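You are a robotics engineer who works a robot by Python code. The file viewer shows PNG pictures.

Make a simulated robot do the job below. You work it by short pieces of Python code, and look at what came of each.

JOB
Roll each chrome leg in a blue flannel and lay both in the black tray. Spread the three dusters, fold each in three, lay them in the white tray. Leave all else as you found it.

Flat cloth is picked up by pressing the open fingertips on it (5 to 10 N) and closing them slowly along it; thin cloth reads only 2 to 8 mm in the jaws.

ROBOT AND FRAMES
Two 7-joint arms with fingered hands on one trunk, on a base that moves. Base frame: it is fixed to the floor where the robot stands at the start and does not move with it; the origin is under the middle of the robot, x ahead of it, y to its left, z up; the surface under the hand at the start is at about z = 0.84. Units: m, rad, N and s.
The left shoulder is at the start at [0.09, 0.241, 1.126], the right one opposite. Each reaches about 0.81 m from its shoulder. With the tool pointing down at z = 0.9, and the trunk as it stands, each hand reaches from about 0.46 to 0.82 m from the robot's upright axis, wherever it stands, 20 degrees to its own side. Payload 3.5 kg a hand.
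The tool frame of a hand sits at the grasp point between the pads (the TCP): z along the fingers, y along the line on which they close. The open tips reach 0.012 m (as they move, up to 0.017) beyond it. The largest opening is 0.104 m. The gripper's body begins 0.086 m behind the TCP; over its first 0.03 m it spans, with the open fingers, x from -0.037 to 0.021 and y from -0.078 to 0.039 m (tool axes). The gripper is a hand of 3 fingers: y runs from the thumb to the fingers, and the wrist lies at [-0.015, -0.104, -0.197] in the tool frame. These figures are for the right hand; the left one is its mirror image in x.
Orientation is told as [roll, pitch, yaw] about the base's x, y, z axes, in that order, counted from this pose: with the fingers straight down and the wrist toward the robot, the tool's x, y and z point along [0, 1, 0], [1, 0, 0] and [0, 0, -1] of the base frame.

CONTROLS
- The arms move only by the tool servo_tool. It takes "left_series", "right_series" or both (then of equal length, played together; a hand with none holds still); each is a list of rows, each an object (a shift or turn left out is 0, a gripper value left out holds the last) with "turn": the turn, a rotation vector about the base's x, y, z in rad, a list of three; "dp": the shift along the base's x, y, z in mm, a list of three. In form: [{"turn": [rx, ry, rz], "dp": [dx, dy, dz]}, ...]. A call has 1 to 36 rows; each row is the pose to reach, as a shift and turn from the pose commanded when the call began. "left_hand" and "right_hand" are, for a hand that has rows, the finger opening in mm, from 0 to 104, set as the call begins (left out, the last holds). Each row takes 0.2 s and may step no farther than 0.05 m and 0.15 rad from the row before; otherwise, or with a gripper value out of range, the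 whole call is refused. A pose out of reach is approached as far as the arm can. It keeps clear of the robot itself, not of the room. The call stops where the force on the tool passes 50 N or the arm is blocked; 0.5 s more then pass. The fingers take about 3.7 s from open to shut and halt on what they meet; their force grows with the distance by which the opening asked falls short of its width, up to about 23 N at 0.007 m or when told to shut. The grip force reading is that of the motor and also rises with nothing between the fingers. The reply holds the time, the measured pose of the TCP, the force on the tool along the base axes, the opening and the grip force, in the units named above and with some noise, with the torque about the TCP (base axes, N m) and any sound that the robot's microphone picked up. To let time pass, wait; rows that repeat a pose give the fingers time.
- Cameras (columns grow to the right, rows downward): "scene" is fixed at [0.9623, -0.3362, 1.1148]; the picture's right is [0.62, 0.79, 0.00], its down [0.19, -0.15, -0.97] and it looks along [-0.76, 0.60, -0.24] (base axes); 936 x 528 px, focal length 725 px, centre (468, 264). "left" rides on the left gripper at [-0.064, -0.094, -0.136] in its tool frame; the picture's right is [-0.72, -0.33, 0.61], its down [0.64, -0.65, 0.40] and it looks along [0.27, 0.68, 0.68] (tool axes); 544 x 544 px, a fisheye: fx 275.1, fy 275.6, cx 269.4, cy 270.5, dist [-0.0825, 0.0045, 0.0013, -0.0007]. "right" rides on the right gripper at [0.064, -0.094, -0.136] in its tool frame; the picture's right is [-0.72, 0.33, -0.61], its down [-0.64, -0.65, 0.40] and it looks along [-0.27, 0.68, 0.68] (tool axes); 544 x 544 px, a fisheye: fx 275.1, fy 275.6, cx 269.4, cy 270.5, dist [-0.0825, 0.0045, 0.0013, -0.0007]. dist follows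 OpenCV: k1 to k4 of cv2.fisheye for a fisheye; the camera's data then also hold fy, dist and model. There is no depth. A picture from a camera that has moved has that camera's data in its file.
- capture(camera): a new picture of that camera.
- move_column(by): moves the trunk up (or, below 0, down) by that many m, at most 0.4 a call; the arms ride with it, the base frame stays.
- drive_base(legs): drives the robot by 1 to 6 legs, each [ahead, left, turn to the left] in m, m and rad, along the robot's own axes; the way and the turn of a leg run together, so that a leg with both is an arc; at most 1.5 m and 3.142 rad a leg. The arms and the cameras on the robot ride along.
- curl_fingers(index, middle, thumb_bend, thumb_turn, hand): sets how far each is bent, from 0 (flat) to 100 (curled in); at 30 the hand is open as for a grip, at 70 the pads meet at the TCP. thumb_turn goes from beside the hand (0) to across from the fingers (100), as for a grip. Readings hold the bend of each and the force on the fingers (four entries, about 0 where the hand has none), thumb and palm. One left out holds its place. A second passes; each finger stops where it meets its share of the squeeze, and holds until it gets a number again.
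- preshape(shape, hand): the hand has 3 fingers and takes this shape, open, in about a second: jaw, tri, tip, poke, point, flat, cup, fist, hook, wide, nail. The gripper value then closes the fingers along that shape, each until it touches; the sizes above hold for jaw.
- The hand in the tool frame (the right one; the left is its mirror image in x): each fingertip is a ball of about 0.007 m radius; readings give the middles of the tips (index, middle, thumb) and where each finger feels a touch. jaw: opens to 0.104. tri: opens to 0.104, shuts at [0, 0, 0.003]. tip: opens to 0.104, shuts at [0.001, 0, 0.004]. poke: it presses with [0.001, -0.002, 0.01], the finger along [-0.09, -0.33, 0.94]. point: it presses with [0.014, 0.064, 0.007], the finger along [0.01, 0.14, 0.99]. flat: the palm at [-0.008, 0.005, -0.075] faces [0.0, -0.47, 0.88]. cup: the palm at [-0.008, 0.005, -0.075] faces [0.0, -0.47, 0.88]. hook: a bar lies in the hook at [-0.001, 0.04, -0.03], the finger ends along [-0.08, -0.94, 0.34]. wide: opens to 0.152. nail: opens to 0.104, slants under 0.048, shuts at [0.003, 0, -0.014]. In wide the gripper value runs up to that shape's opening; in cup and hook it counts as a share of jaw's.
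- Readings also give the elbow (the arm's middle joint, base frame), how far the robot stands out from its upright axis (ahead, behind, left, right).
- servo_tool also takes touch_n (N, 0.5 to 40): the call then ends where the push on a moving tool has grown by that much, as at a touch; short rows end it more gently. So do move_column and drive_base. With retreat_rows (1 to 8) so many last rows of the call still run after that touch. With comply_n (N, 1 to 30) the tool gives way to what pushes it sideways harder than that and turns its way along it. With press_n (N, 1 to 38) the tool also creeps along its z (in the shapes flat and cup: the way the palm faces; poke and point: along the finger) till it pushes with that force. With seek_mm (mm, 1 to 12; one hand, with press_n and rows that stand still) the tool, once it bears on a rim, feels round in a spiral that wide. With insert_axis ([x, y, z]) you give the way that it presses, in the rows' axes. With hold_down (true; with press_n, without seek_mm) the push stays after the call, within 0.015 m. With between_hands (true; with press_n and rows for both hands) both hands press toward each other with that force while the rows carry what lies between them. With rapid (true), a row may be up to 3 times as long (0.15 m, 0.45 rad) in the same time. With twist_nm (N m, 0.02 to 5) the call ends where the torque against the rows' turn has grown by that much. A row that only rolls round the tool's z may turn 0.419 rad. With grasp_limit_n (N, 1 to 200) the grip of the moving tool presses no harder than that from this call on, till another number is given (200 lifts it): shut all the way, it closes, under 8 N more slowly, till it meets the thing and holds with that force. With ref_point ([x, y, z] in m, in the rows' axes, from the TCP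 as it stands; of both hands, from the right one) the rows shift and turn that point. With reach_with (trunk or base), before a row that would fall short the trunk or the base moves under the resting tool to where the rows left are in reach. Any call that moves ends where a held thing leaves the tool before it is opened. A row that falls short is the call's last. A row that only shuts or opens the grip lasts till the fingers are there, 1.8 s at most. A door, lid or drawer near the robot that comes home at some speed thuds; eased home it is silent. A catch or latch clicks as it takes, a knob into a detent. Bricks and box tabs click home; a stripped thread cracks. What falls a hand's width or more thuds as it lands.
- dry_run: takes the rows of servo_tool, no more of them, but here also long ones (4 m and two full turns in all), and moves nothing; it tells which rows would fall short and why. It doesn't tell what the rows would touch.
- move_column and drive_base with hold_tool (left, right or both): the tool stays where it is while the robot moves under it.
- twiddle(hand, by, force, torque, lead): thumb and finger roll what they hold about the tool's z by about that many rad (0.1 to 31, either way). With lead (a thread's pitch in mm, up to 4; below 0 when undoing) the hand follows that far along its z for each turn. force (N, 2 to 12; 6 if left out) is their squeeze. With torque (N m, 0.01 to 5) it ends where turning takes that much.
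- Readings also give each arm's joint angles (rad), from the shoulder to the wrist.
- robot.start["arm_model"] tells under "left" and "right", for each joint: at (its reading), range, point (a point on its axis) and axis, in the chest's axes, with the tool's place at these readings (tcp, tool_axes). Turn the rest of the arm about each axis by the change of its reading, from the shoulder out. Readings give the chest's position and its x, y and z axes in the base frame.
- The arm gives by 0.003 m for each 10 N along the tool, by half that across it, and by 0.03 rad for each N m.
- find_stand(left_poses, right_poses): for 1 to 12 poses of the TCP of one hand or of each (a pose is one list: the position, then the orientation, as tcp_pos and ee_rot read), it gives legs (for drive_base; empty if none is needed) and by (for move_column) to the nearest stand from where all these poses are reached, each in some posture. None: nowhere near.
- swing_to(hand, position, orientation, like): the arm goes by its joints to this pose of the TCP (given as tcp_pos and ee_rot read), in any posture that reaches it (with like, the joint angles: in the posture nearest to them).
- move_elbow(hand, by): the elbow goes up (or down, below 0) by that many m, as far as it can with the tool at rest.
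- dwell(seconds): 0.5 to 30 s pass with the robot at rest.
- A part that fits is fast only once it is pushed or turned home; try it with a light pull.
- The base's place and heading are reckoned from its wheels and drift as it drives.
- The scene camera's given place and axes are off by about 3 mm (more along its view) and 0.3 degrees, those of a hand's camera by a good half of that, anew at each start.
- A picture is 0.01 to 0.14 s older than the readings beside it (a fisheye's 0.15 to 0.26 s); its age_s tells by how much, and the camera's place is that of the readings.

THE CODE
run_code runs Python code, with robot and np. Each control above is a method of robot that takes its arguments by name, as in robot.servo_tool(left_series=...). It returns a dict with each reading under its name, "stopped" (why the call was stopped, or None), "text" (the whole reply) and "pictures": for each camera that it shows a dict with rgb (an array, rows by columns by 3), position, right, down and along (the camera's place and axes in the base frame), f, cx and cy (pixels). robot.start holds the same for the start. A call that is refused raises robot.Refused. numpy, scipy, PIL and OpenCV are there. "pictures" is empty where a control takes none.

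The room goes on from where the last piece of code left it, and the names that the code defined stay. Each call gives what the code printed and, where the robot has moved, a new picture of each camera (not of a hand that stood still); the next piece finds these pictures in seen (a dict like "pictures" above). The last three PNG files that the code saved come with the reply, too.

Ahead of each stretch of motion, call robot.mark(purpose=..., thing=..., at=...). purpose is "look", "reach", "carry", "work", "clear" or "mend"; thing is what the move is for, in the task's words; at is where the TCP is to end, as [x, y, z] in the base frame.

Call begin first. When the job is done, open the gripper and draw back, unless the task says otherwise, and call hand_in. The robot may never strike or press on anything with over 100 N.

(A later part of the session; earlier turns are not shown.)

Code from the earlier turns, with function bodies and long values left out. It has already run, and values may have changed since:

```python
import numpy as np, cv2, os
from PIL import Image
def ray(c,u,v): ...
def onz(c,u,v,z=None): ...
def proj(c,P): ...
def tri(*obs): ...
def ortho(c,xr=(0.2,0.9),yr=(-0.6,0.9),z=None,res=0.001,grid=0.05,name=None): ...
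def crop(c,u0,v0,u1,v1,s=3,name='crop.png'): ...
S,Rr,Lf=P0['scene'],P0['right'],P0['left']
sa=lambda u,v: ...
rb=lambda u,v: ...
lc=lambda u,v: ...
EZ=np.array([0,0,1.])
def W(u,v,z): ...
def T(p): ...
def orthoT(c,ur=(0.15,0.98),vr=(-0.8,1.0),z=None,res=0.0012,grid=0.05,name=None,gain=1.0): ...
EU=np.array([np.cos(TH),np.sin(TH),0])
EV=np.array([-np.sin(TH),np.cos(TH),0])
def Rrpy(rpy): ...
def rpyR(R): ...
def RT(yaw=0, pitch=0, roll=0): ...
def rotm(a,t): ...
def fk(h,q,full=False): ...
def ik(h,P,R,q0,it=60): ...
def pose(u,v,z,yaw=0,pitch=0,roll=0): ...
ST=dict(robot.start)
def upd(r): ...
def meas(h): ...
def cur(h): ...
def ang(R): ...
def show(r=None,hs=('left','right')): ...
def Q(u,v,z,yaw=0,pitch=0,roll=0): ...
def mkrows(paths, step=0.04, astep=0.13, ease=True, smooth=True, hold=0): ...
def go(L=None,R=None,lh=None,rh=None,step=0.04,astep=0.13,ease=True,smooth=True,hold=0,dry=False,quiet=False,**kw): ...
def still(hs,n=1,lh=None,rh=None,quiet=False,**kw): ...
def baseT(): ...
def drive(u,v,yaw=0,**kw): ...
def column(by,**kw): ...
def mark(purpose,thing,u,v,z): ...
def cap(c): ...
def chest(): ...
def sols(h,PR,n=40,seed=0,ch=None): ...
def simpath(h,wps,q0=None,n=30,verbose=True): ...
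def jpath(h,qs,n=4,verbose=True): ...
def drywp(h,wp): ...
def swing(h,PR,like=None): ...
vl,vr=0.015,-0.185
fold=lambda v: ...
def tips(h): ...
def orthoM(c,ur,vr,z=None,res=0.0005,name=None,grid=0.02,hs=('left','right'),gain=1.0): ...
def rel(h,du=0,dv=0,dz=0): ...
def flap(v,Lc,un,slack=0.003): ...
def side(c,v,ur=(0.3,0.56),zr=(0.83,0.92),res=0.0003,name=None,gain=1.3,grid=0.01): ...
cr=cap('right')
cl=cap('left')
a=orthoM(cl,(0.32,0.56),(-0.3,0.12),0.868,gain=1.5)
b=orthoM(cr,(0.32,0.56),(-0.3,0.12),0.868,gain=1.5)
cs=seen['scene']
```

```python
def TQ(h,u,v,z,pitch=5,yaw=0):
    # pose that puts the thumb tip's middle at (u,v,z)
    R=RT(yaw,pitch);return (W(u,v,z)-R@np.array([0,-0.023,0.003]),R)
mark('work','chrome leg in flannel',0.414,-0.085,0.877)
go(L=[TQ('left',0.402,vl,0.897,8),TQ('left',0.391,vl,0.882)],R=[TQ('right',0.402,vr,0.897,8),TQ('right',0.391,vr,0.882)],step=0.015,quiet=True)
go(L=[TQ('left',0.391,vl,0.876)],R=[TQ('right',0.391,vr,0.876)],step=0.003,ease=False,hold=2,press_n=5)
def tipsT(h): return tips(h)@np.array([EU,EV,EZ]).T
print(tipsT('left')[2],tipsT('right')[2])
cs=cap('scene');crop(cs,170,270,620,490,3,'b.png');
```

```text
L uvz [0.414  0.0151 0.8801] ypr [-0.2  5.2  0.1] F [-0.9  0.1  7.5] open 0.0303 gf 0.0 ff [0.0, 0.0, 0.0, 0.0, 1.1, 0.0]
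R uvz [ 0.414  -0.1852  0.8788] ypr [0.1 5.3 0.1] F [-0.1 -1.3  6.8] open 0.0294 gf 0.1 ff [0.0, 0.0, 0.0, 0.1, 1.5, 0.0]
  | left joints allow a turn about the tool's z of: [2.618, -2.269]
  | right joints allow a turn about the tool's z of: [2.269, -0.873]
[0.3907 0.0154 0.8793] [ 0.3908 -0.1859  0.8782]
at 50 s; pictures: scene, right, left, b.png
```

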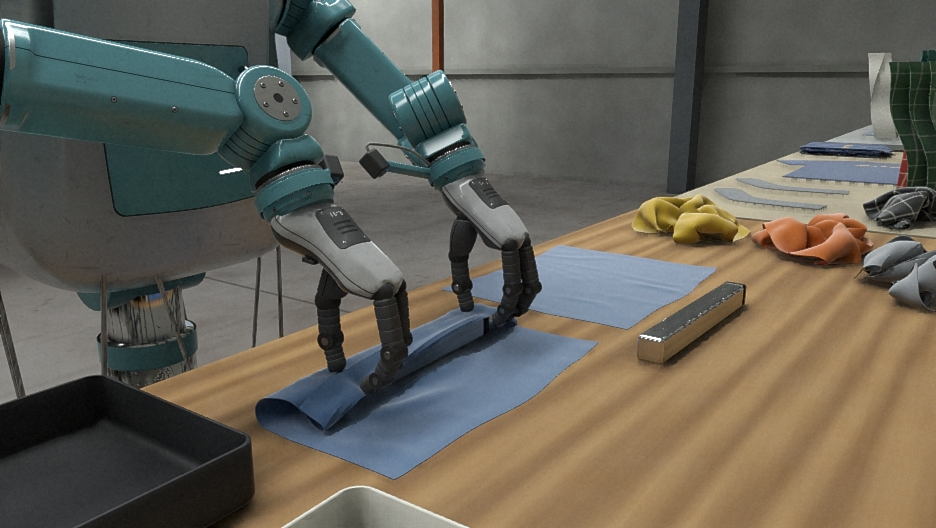

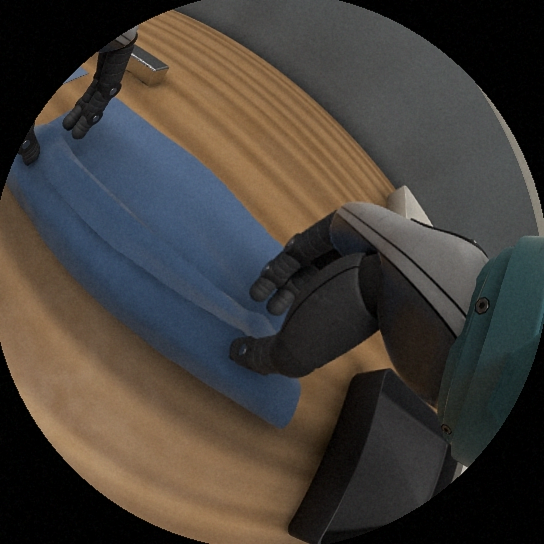

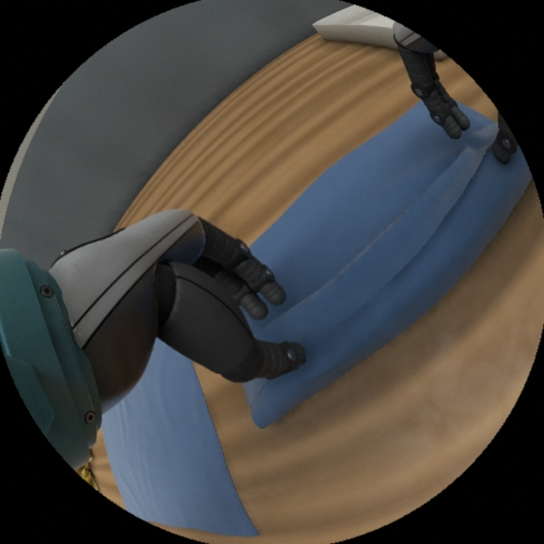

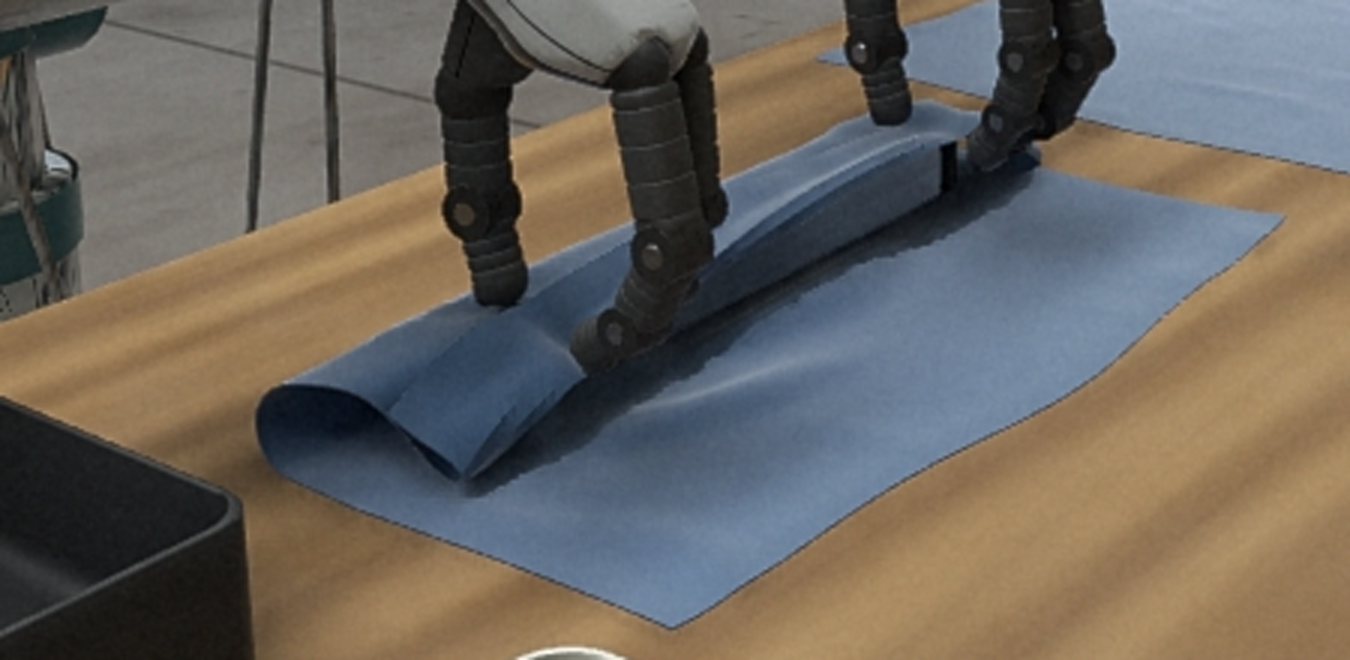

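```python
mark('work','chrome leg in flannel',0.44,-0.085,0.875)
arc=[(0.0069,0.0012),(0.0137,0.001),(0.0208,-0.0005),(0.0275,-0.0036)]
go(L=[rel('left',a,0,b) for a,b in arc],R=[rel('right',a,0,b) for a,b in arc],step=0.004,ease=False,hold=1,press_n=5)
print(tipsT('left')[2],tipsT('right')[2])
cs=cap('scene');crop(cs,170,270,620,490,3,'b.png');
```

```text
STOPPED: stopped in row 8 (left hand): the force on the tool passed its limit at 85 N (the readings are from after the stop); the commanded pose is now the measured one
L uvz [0.4371 0.014  0.8809] ypr [-0.2  5.3 -0.1] F [-0.8 -0.2  0.2] open 0.0282 gf 0.1 ff [0.0, 0.0, 0.1, 0.0, 0.1, 0.1]
R uvz [ 0.4376 -0.1851  0.8795] ypr [ 0.1  5.2 -0. ] F [-0.  -0.7 -1.1] open 0.03 gf 0.0 ff [0.0, 0.0, 0.1, 0.0, 0.0, 0.1]
  | left joints allow a turn about the tool's z of: [2.269, -0.873]
  | right joints allow a turn about the tool's z of: [1.92, -0.873]
  | stops so far: 1, the hardest at 85 N
  | stopped in row 8 (left hand): the force on the tool passed its limit at 85 N (the readings are from after the stop); the commanded pose is now the measured one
[0.4164 0.0138 0.8802] [ 0.4148 -0.1849  0.8788]
at 52 s; hardest force stop 85 N; pictures: scene, right, left, b.png
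```

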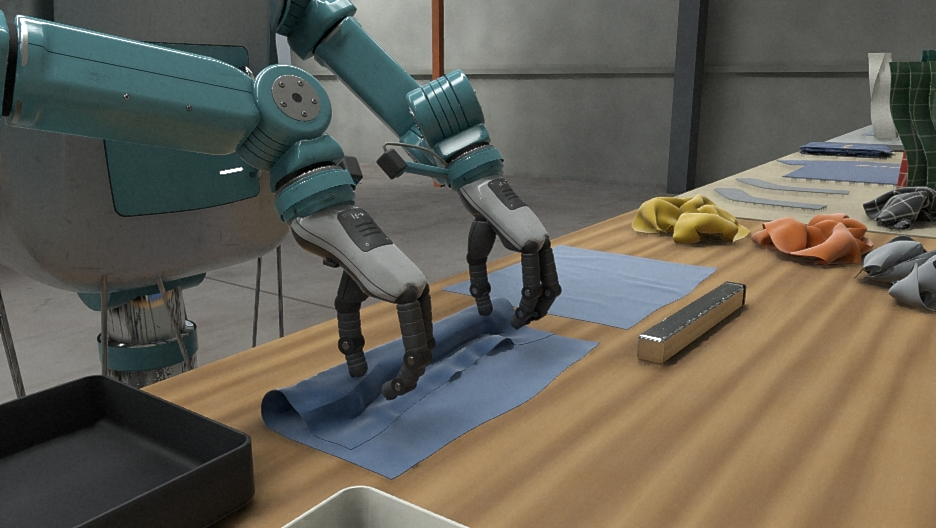

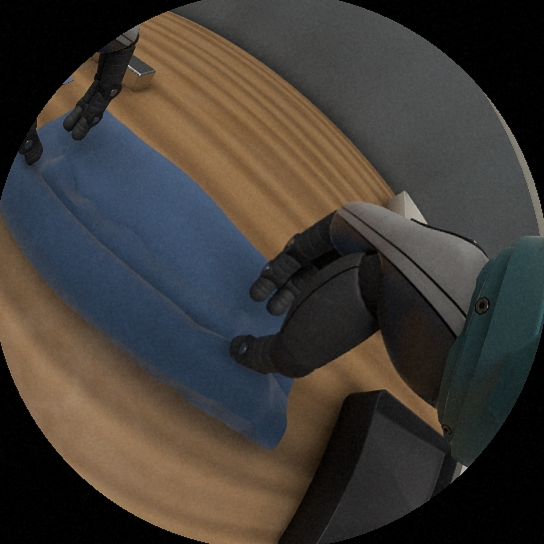

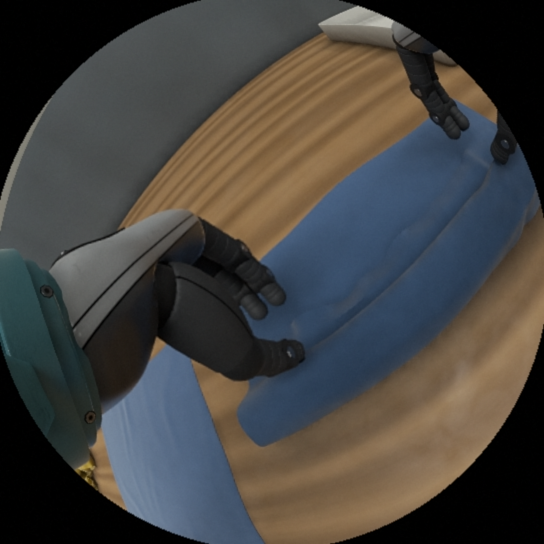

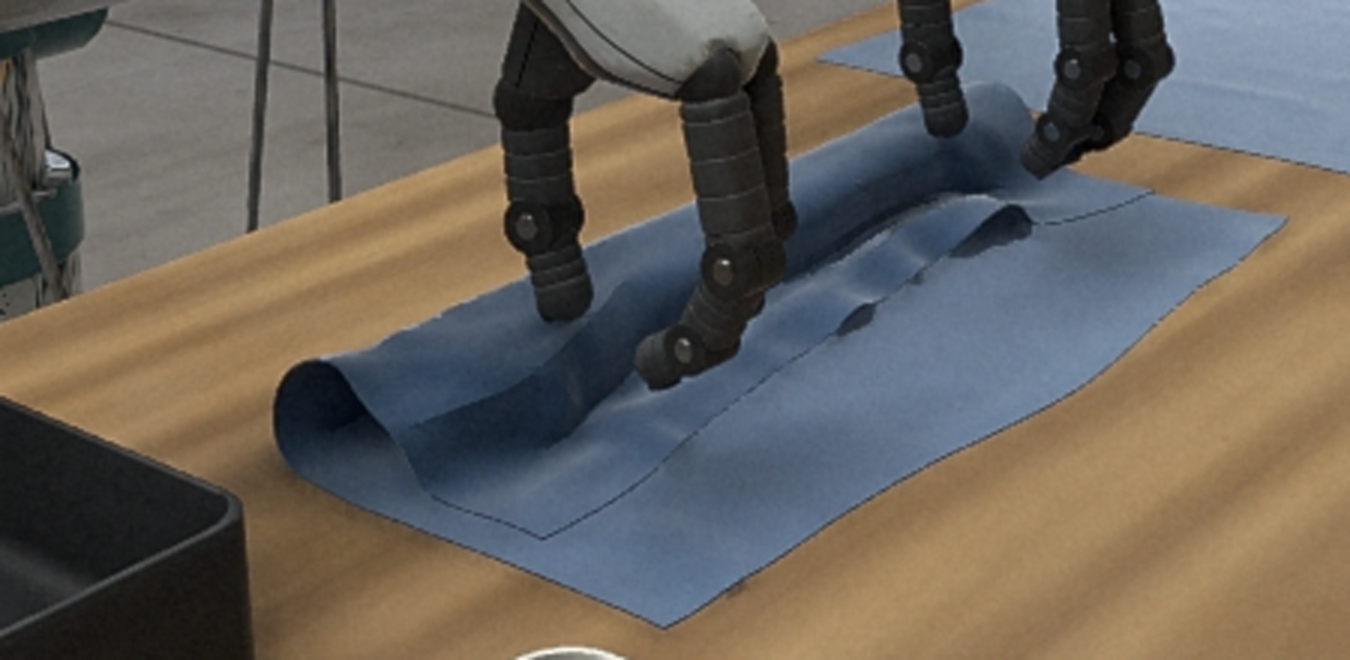

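```python
cr=seen['right'];cl=seen['left'];cs=seen['scene']
a=orthoM(cl,(0.32,0.56),(-0.3,0.12),0.868,gain=1.6);b=orthoM(cr,(0.32,0.56),(-0.3,0.12),0.868,gain=1.6)
Image.fromarray(np.vstack([a,b])).save('a.png')
def cropg(c,u0,v0,u1,v1,s=3,name='crop.png',gam=0.7):
    im=crop(c,u0,v0,u1,v1,s,None);im=(255*(im/255.)**gam).astype(np.uint8)
    if name:Image.fromarray(im).save(name)
    return im
cropg(cs,240,330,420,470,8,'b.png')
cropg(cs,410,270,590,380,8,'c.png')
print(ST['left_fingertips'],ST['left_bend'],ST['right_bend'])
```

```text
[[-0.0064, 0.0221, 0.0036], [0.011, 0.0227, 0.0043], [-0.0003, -0.0205, 0.0026]] [59.0, 59.0, 60.0, 100.0] [59.0, 59.0, 58.0, 100.0]
at 52 s; pictures: a.png, b.png, c.png
```

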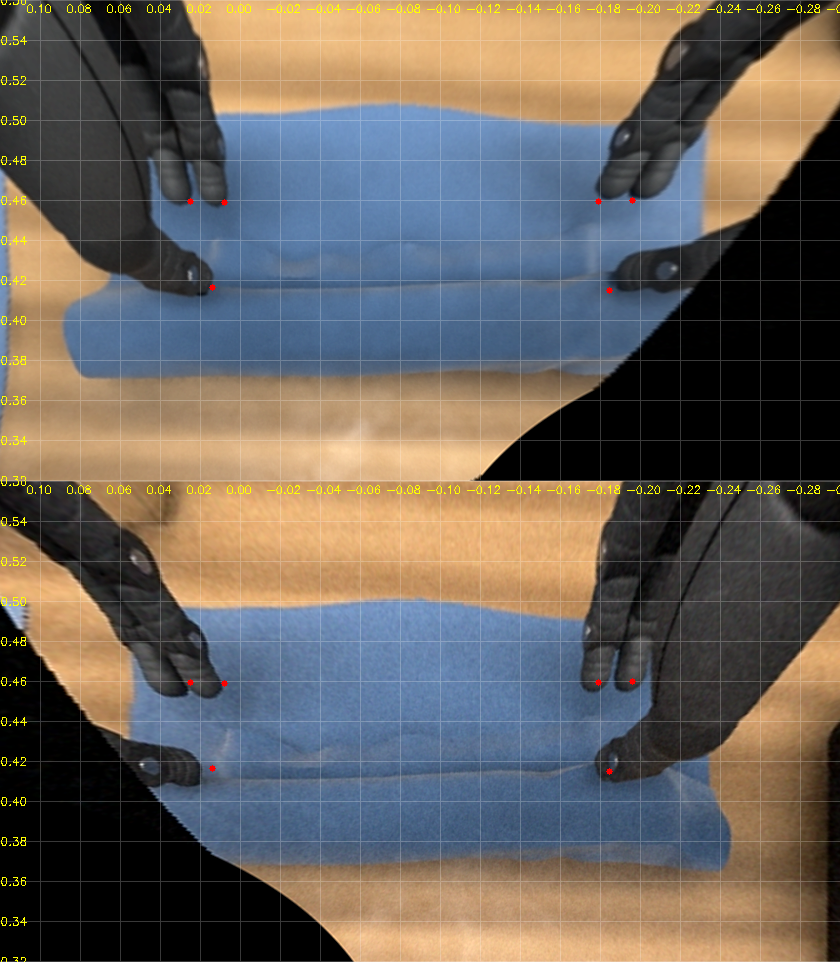

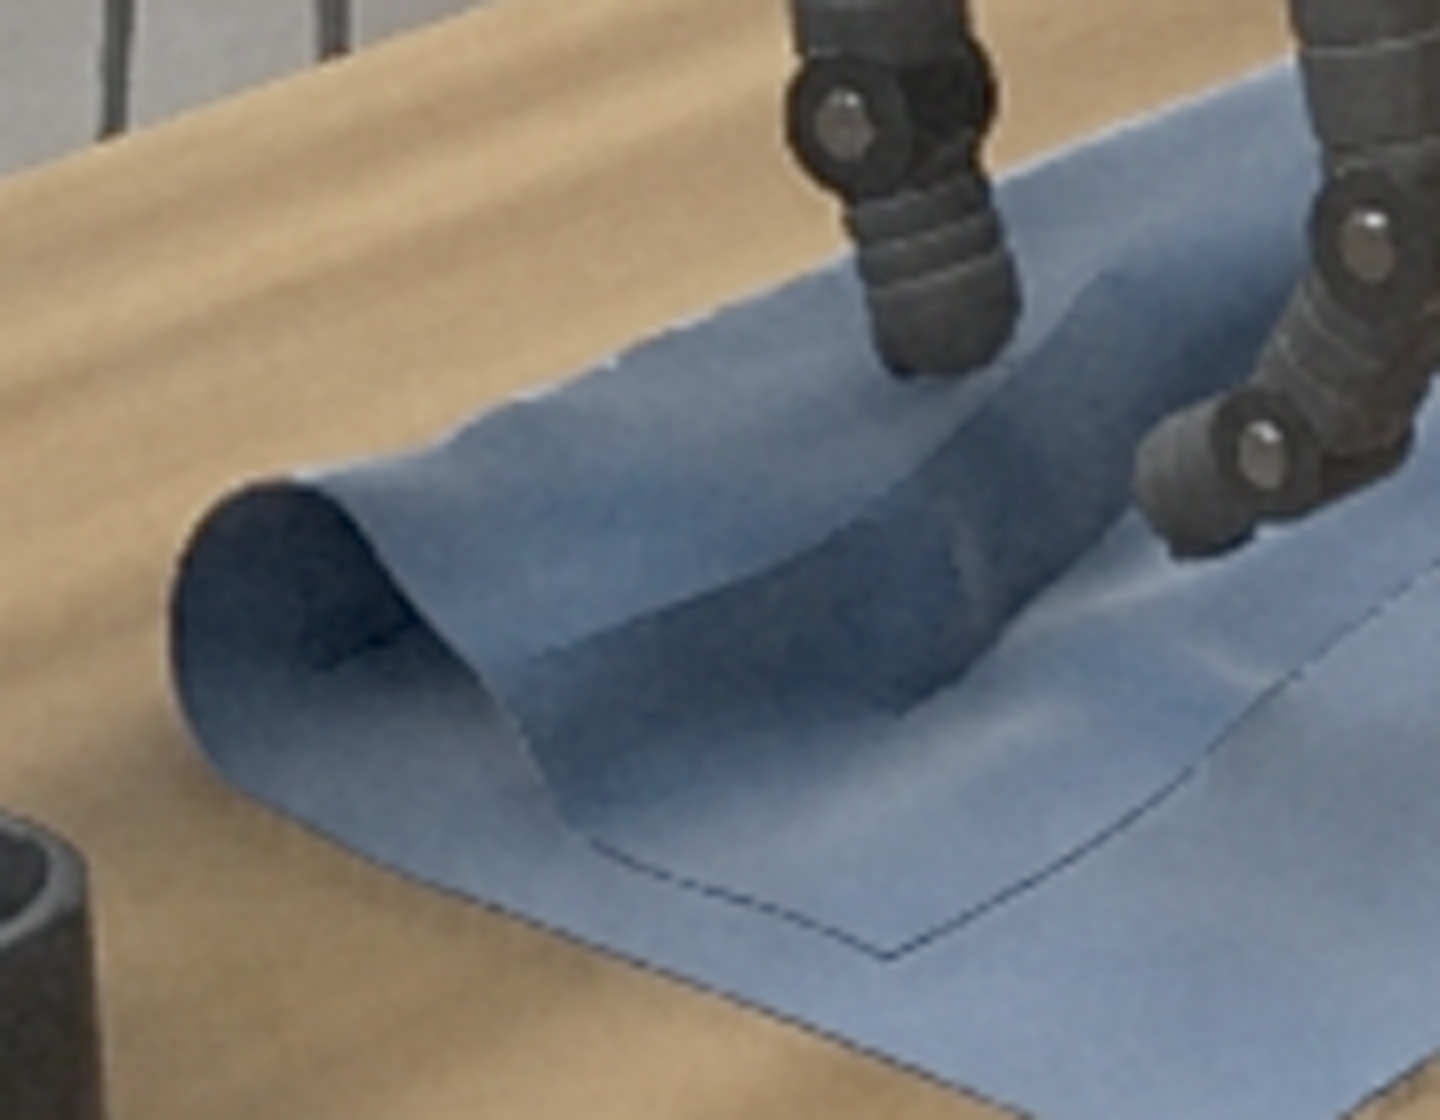

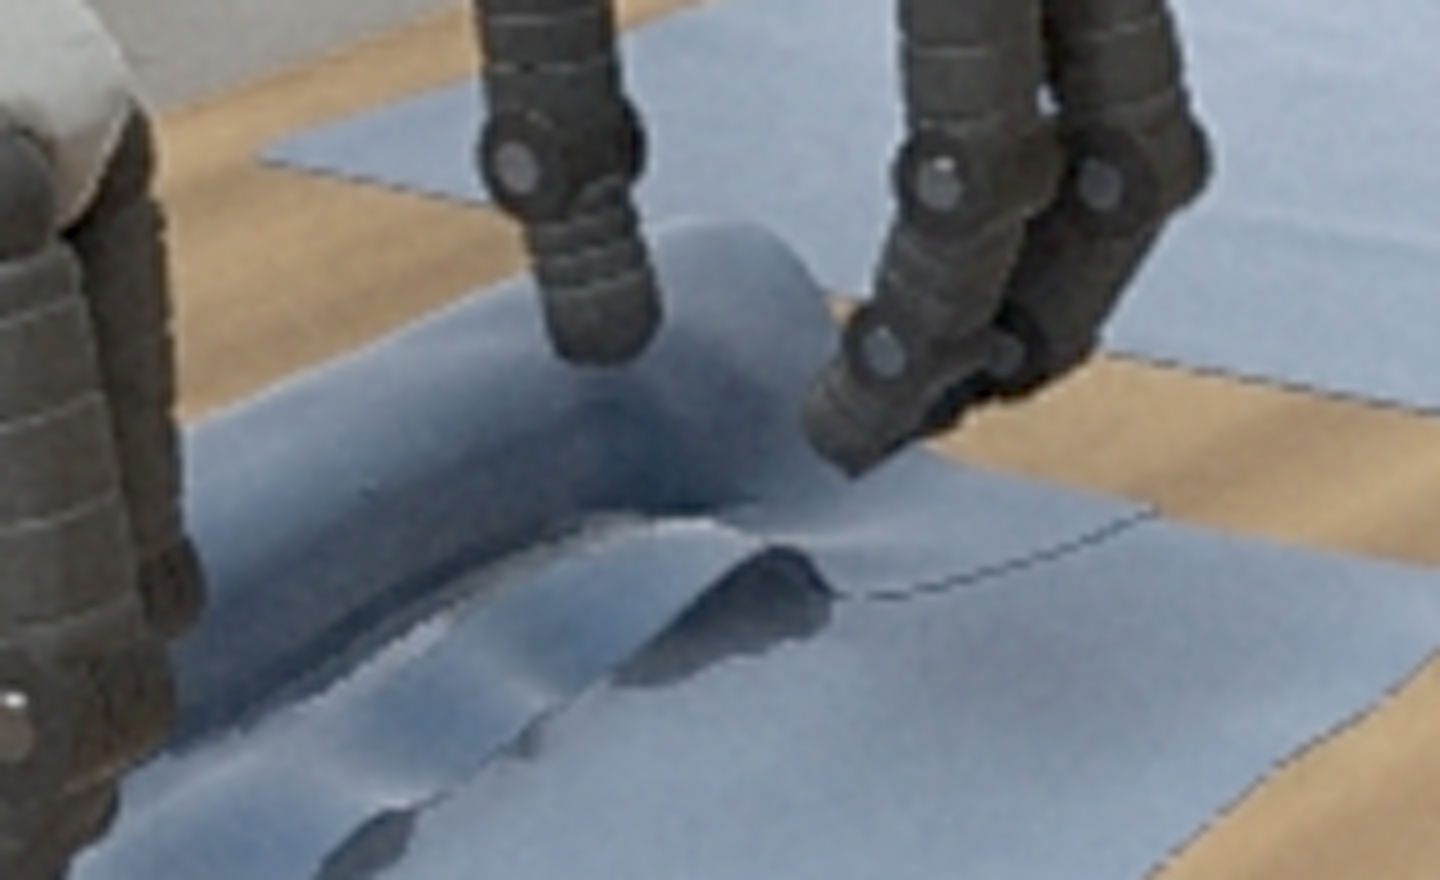

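```python
r=robot.capture(camera='scene');upd(r);cs=r['pictures']['scene'];cr=cap('right');cl=cap('left')
show(r)
cropg(cs,240,270,620,490,4,'b.png')
side(cs,-0.243,name='c.png',gain=2.2,res=0.0002,ur=(0.34,0.52))
a=cropg(cl,220,100,544,460,2.5,None);b=cropg(cr,0,100,324,460,2.5,None);Image.fromarray(np.hstack([a,b])).save('a.png')
```

```text
L uvz [0.4371 0.014  0.8809] ypr [-0.2  5.3 -0.1] F [-0.8 -0.2  0.2] open 0.0282 gf 0.1 ff [0.0, 0.0, 0.1, 0.0, 0.1, 0.1]
R uvz [ 0.4376 -0.1851  0.8795] ypr [ 0.1  5.2 -0. ] F [-0.  -0.7 -1.1] open 0.03 gf 0.0 ff [0.0, 0.0, 0.1, 0.0, 0.0, 0.1]
  | taken
at 52 s; pictures: b.png, c.png, a.png
```

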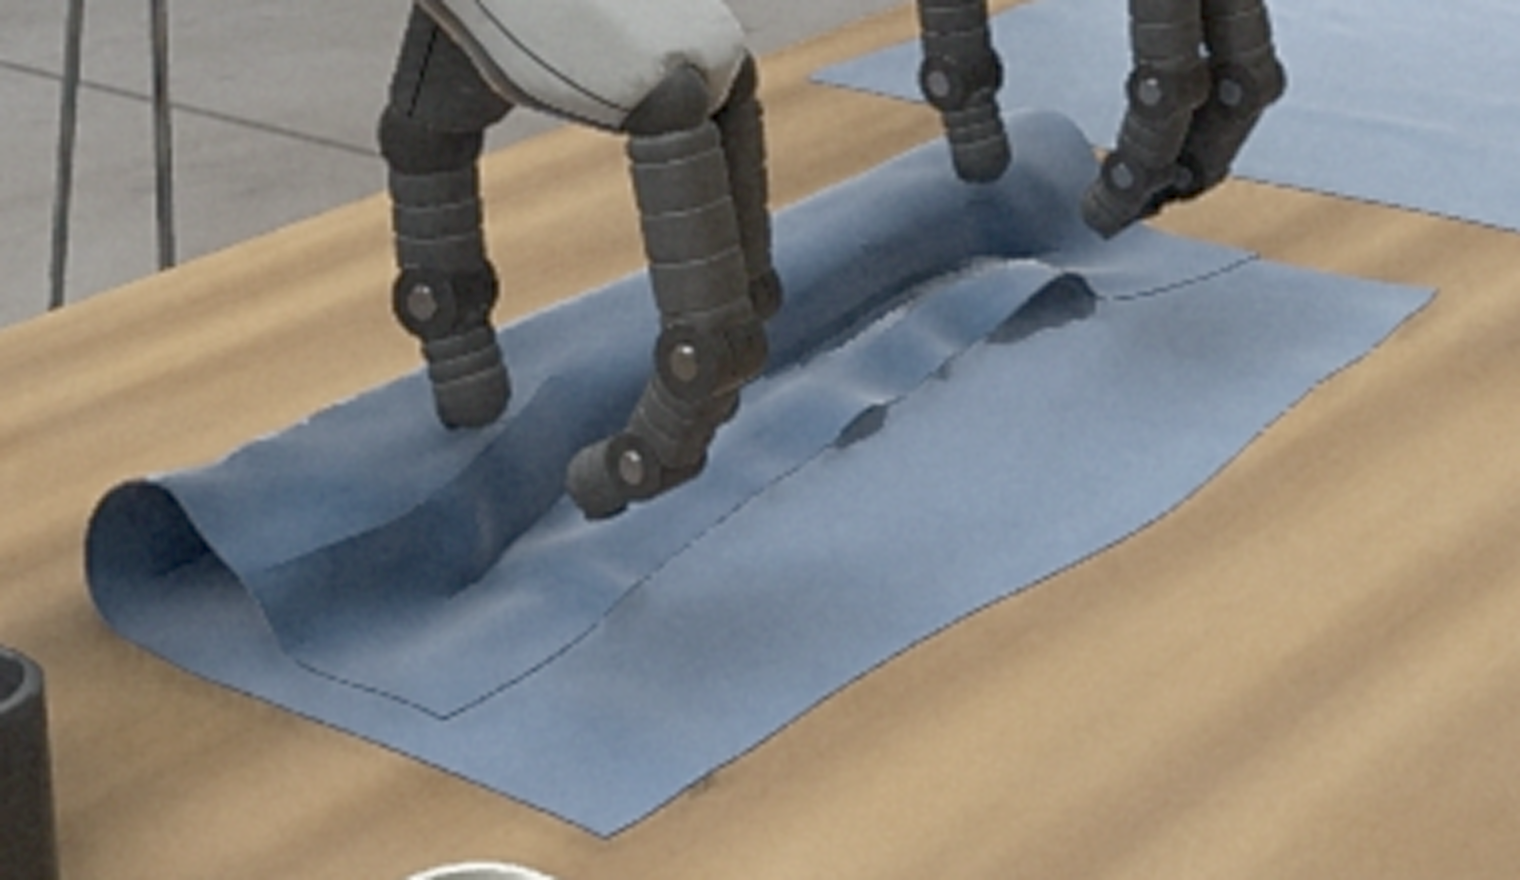

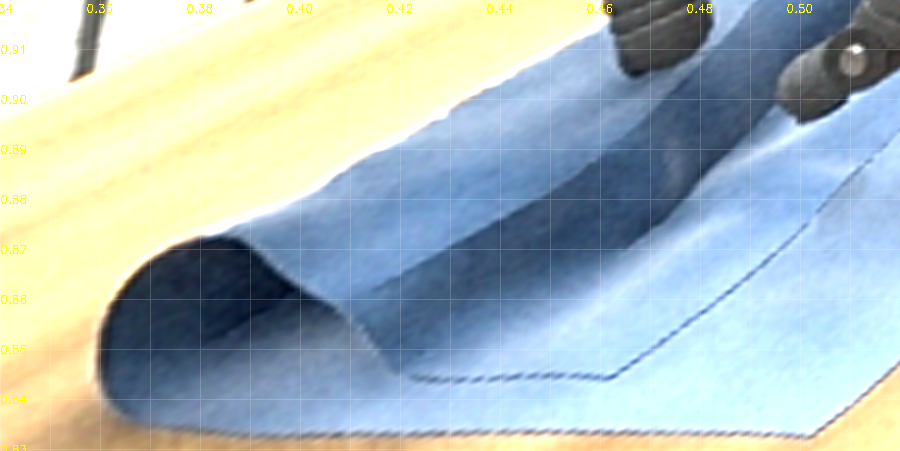

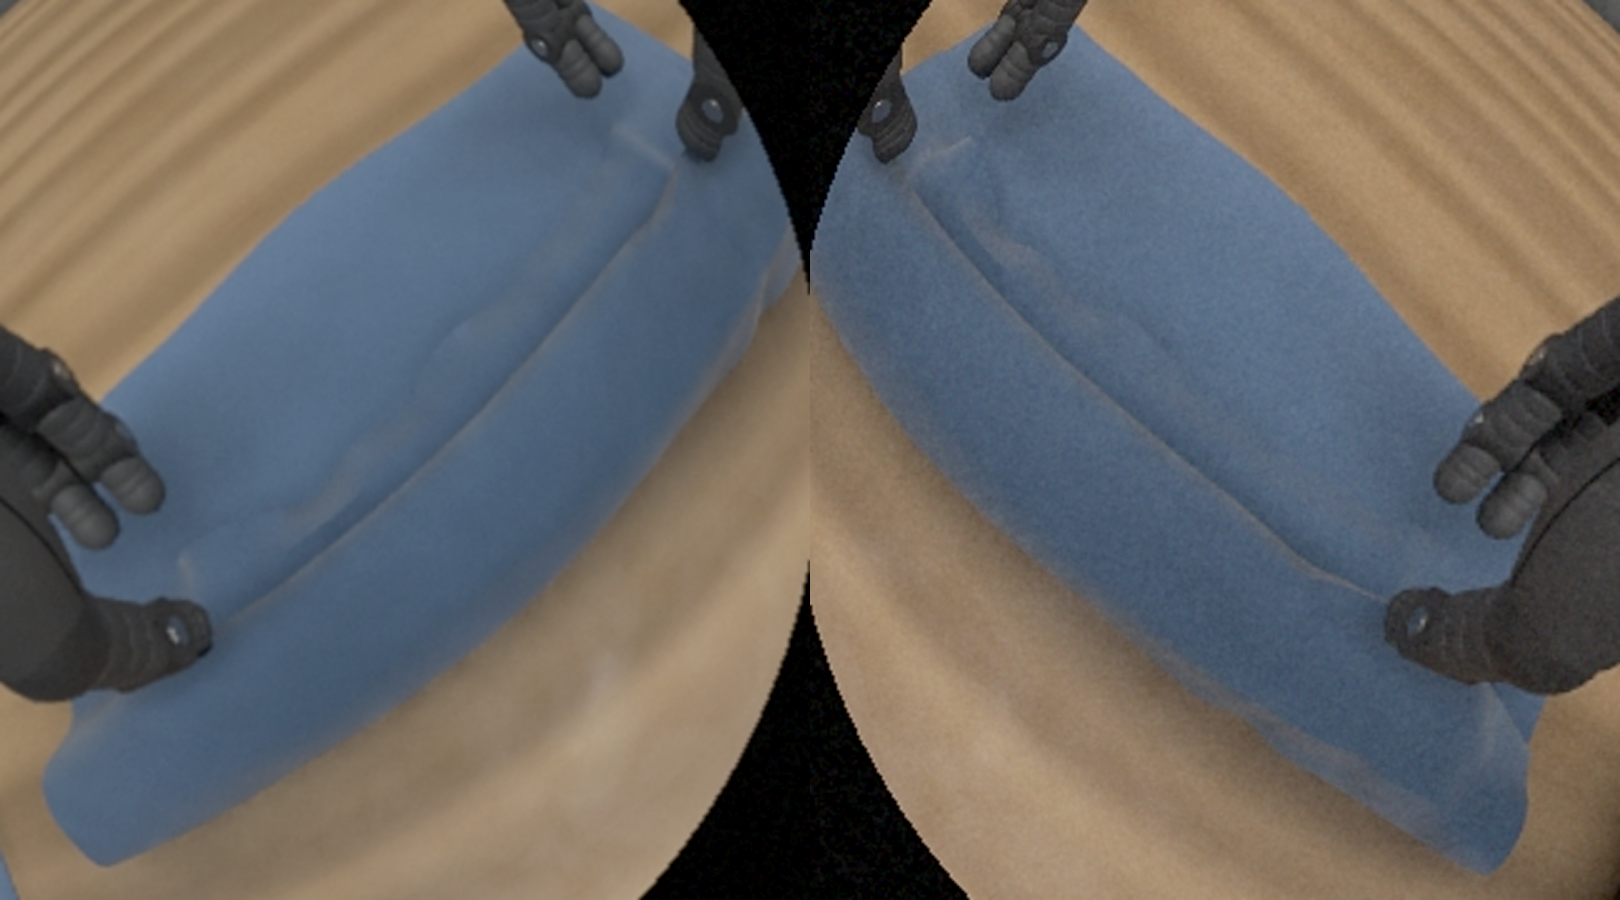

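```python
def fan(c,v,ur=(0.33,0.50),zr=(0.83,0.91),res=0.00025,gain=1.5,grid=0.01):
    # for a thing that runs along v: each sight line in the u-z plane takes the colour seen where it crosses z=0.865 at this v
    cp_=T(c['position']);us=np.arange(ur[0],ur[1],res);zs=np.arange(zr[1],zr[0],-res);Z,U=np.meshgrid(zs,us,indexing='ij')
    u0=cp_[0]+(U-cp_[0])*(0.865-cp_[2])/(Z-cp_[2])
    uv=proj(c,u0[...,None]*EU+v*EV+0.865*EZ).astype(np.float32)
    im=cv2.remap(np.ascontiguousarray(c['rgb']),uv[...,0],uv[...,1],cv2.INTER_CUBIC);im=np.clip(im*float(gain),0,255).astype(np.uint8);ov=im.copy()
    gu=np.arange(np.ceil(ur[0]/grid)*grid,ur[1],grid);gz=np.arange(np.ceil(zr[0]/grid)*grid,zr[1],grid)
    for u in gu: cv2.line(ov,(int((u-ur[0])/res),0),(int((u-ur[0])/res),im.shape[0]),(255,255,255),1)
    for z in gz: cv2.line(ov,(0,int((zr[1]-z)/res)),(im.shape[1],int((zr[1]-z)/res)),(255,255,255),1)
    im=cv2.addWeighted(im,.82,ov,.18,0)
    for u in gu[::2]: cv2.putText(im,'%.2f'%u,(int((u-ur[0])/res)-14,12),0,0.38,(255,0,0),1)
    for z in gz: cv2.putText(im,'%.2f'%z,(0,int((zr[1]-z)/res)+4),0,0.38,(255,0,0),1)
    return im
def sq(im,uc,zc,a,ur=(0.33,0.50),zr=(0.83,0.91),res=0.00025,col=(255,255,0),w=0.025):
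    c,s=np.cos(np.radians(a)),np.sin(np.radians(a))
    P=[(uc+(x*c+y*s)*w/2,zc+(-x*s+y*c)*w/2) for x,y in[(-1,-1),(1,-1),(1,1),(-1,1)]]
    cv2.polylines(im,[np.array([[(u-ur[0])/res,(zr[1]-z)/res] for u,z in P]).astype(np.int32)],True,col,1);return im
ims=[fan(cs,-0.03),fan(cl,-0.06),fan(cr,-0.11),fan(S,-0.03)]
for im in ims[:3]: sq(im,0.392,0.8607,45)
Image.fromarray(np.vstack([np.hstack(ims[:2]),np.hstack(ims[2:])])).save('a.png')
```

```text
at 52 s; pictures: a.png
```

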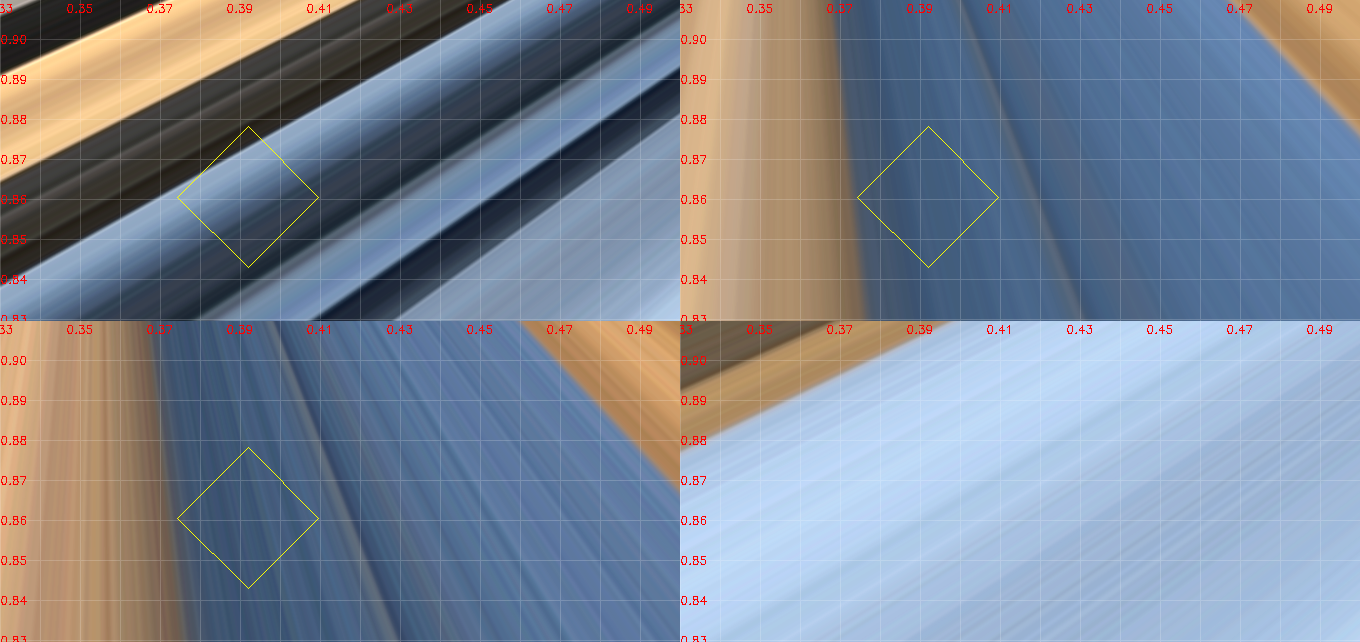

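```python
mark('clear','chrome leg in flannel',0.44,-0.085,0.90)
go(L=[rel('left',0.006,0,0.008),rel('left',0.004,0,0.022)],R=[rel('right',0.006,0,0.008),rel('right',0.004,0,0.023)],step=0.008,ease=False,hold=2)
def three(ur=(0.33,0.50),vs=(-0.05,-0.06,-0.11),box=(240,270,620,490),sqs=()):
    global cs,cl,cr
    cs=cap('scene');cl=cap('left');cr=cap('right')
    ims=[fan(cs,vs[0],ur),fan(cl,vs[1],ur),fan(cr,vs[2],ur)]
    for im in ims:
        for s in sqs: sq(im,*s,ur=ur)
    Image.fromarray(np.hstack(ims)).save('a.png');cropg(cs,*box,4,'b.png')
three()
```

```text
L uvz [0.4412 0.0148 0.9036] ypr [-0.2  5.1 -0.3] F [-0.4  0.2 -0.6] open 0.029 gf 0.1 ff [0.1, 0.0, 0.0, 0.0, 0.0, 0.0]
R uvz [ 0.4414 -0.1849  0.9016] ypr [ 0.1  5.1 -0. ] F [-0.2 -0.2 -0.8] open 0.0298 gf 0.1 ff [0.0, 0.0, 0.1, 0.0, 0.1, 0.0]
  | left joints allow a turn about the tool's z of: [2.269, -1.92]
  | right joints allow a turn about the tool's z of: [1.92, -0.873]
  | stops so far: 1, the hardest at 85 N
at 54 s; pictures: scene, right, left, b.png
```

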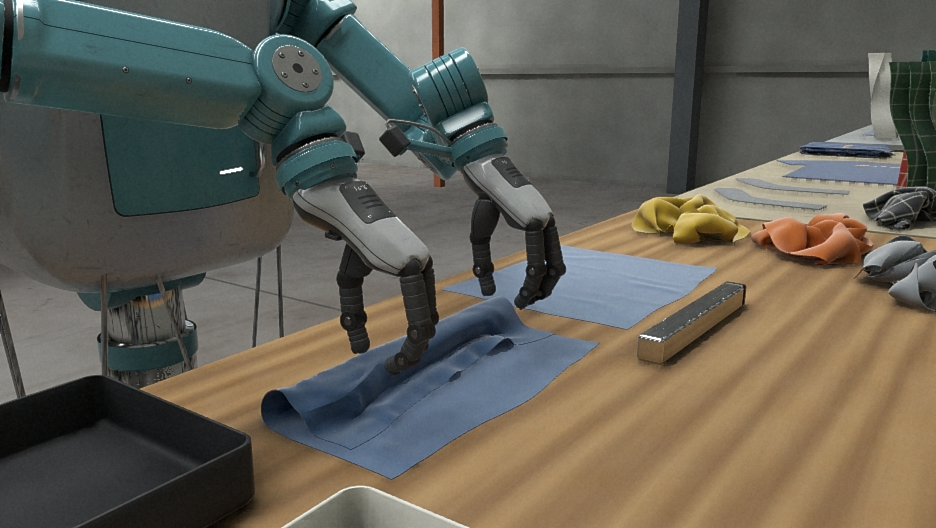

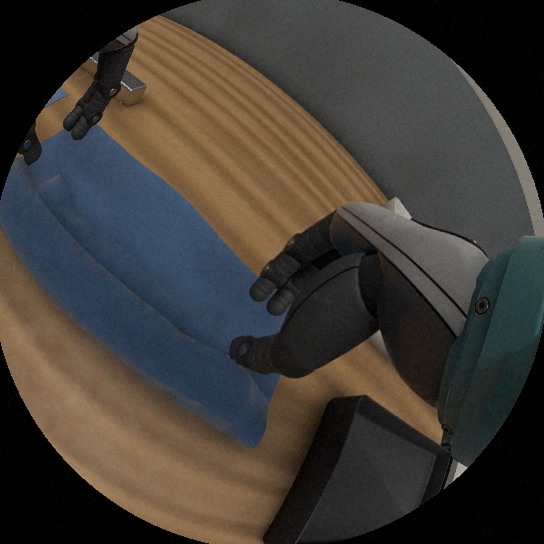

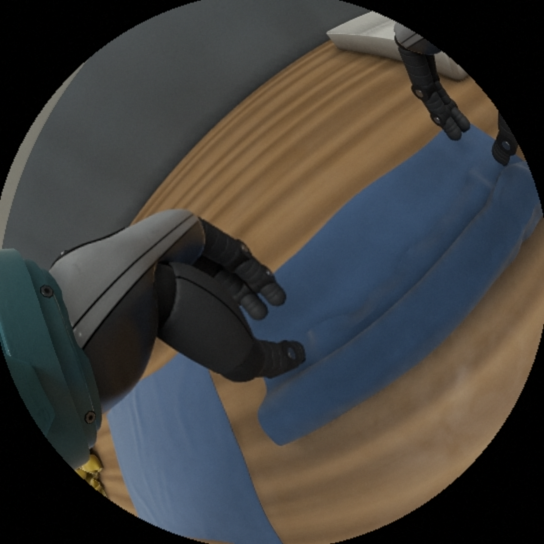

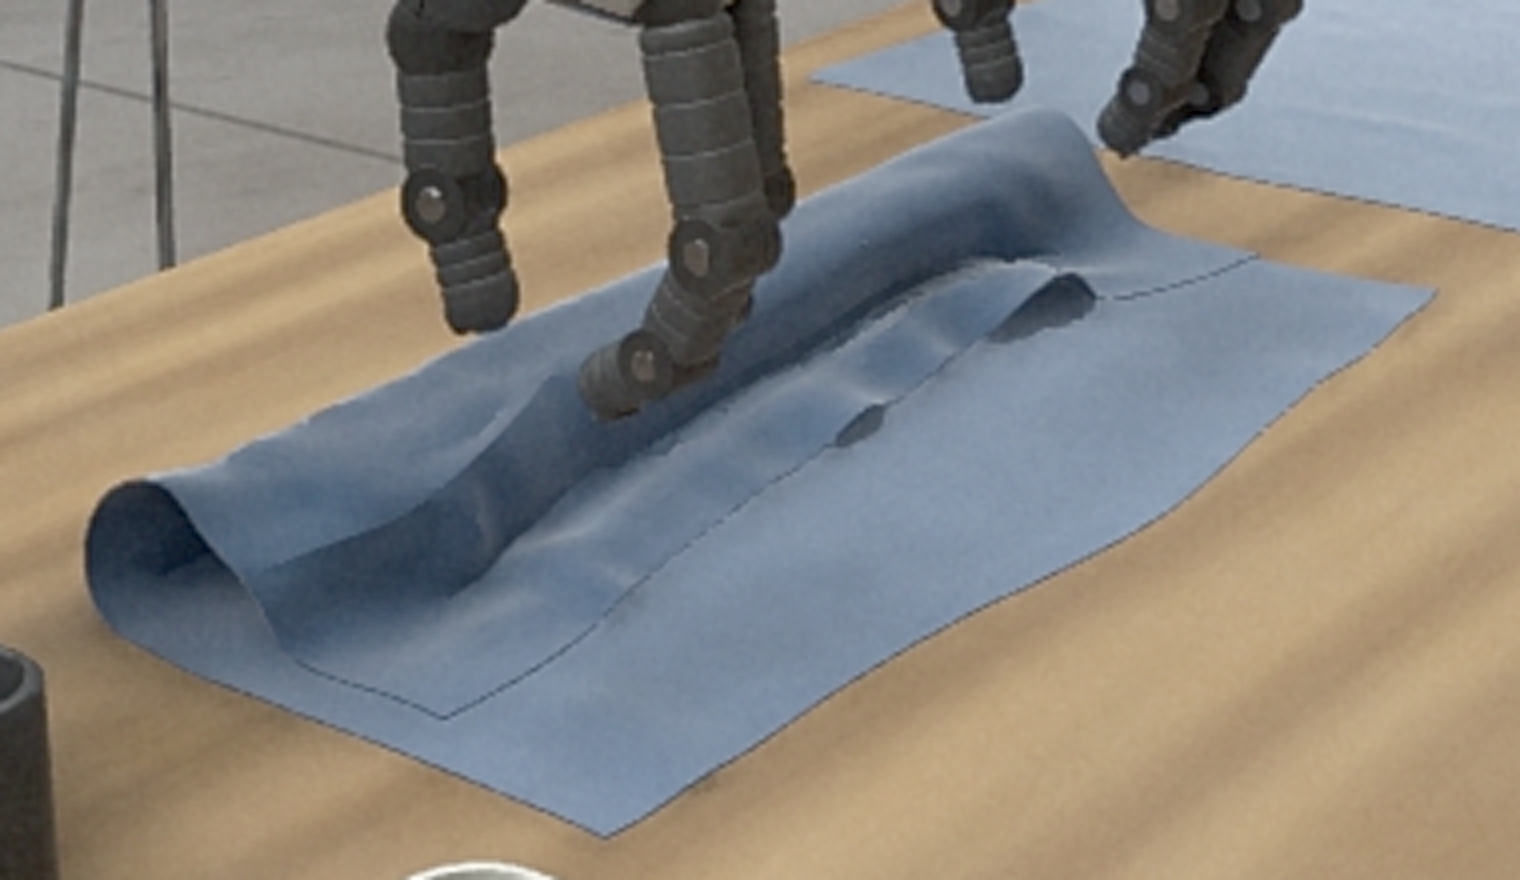

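```python
p,R=meas('right');print(T(p))
a=side(cs,-0.196,ur=(0.36,0.54),zr=(0.86,1.02),res=0.00025,gain=2.0)
b=side(cs,-0.185,ur=(0.36,0.54),zr=(0.86,1.02),res=0.00025,gain=2.0)
for im in(a,b):
    for t in tipsT('right'):cv2.circle(im,(int((t[0]-0.36)/0.00025),int((1.02-t[2])/0.00025)),28,(255,0,0),1)
Image.fromarray(np.hstack([a,b])).save('a.png')
ims=[fan(cs,-0.14),fan(cl,-0.14),fan(cr,-0.14)];ims2=[fan(cs,-0.02),fan(cl,-0.02),fan(cr,-0.02)]
Image.fromarray(np.vstack([np.hstack(ims),np.hstack(ims2)])).save('c.png')
```

```text
[ 0.4414 -0.1849  0.9016]
at 54 s; pictures: a.png
```

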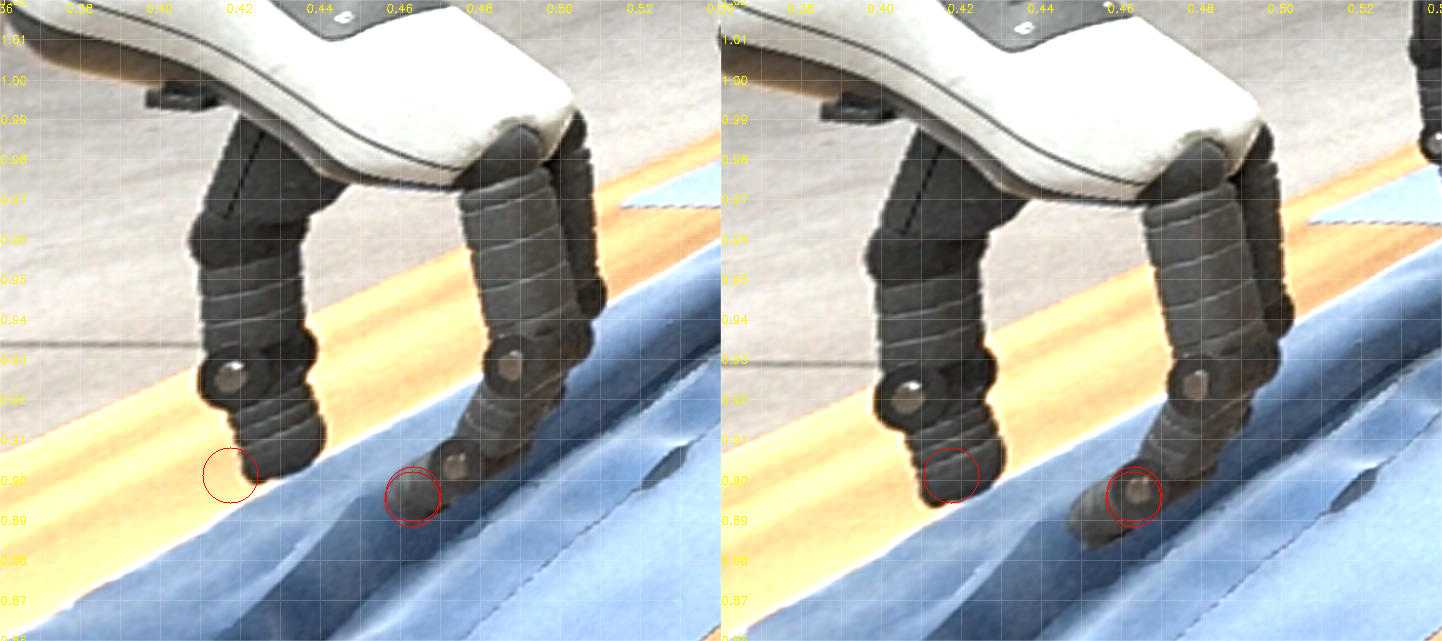

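```python
ur=(0.35,0.46)
rows=[]
for v in(-0.19,-0.13,-0.07,0.0):
    ims=[fan(cs,v,ur,gain=1.7),fan(cl,v,ur,gain=1.9),fan(cr,v,ur,gain=1.9)]
    for im in ims:
        sq(im,0.3985,0.8555,0,ur=ur);sq(im,0.3855,0.8555,0,ur=ur,col=(255,0,0))
    rows.append(np.hstack(ims))
Image.fromarray(np.vstack(rows)).save('c.png')
```

```text
at 54 s; pictures: c.png
```

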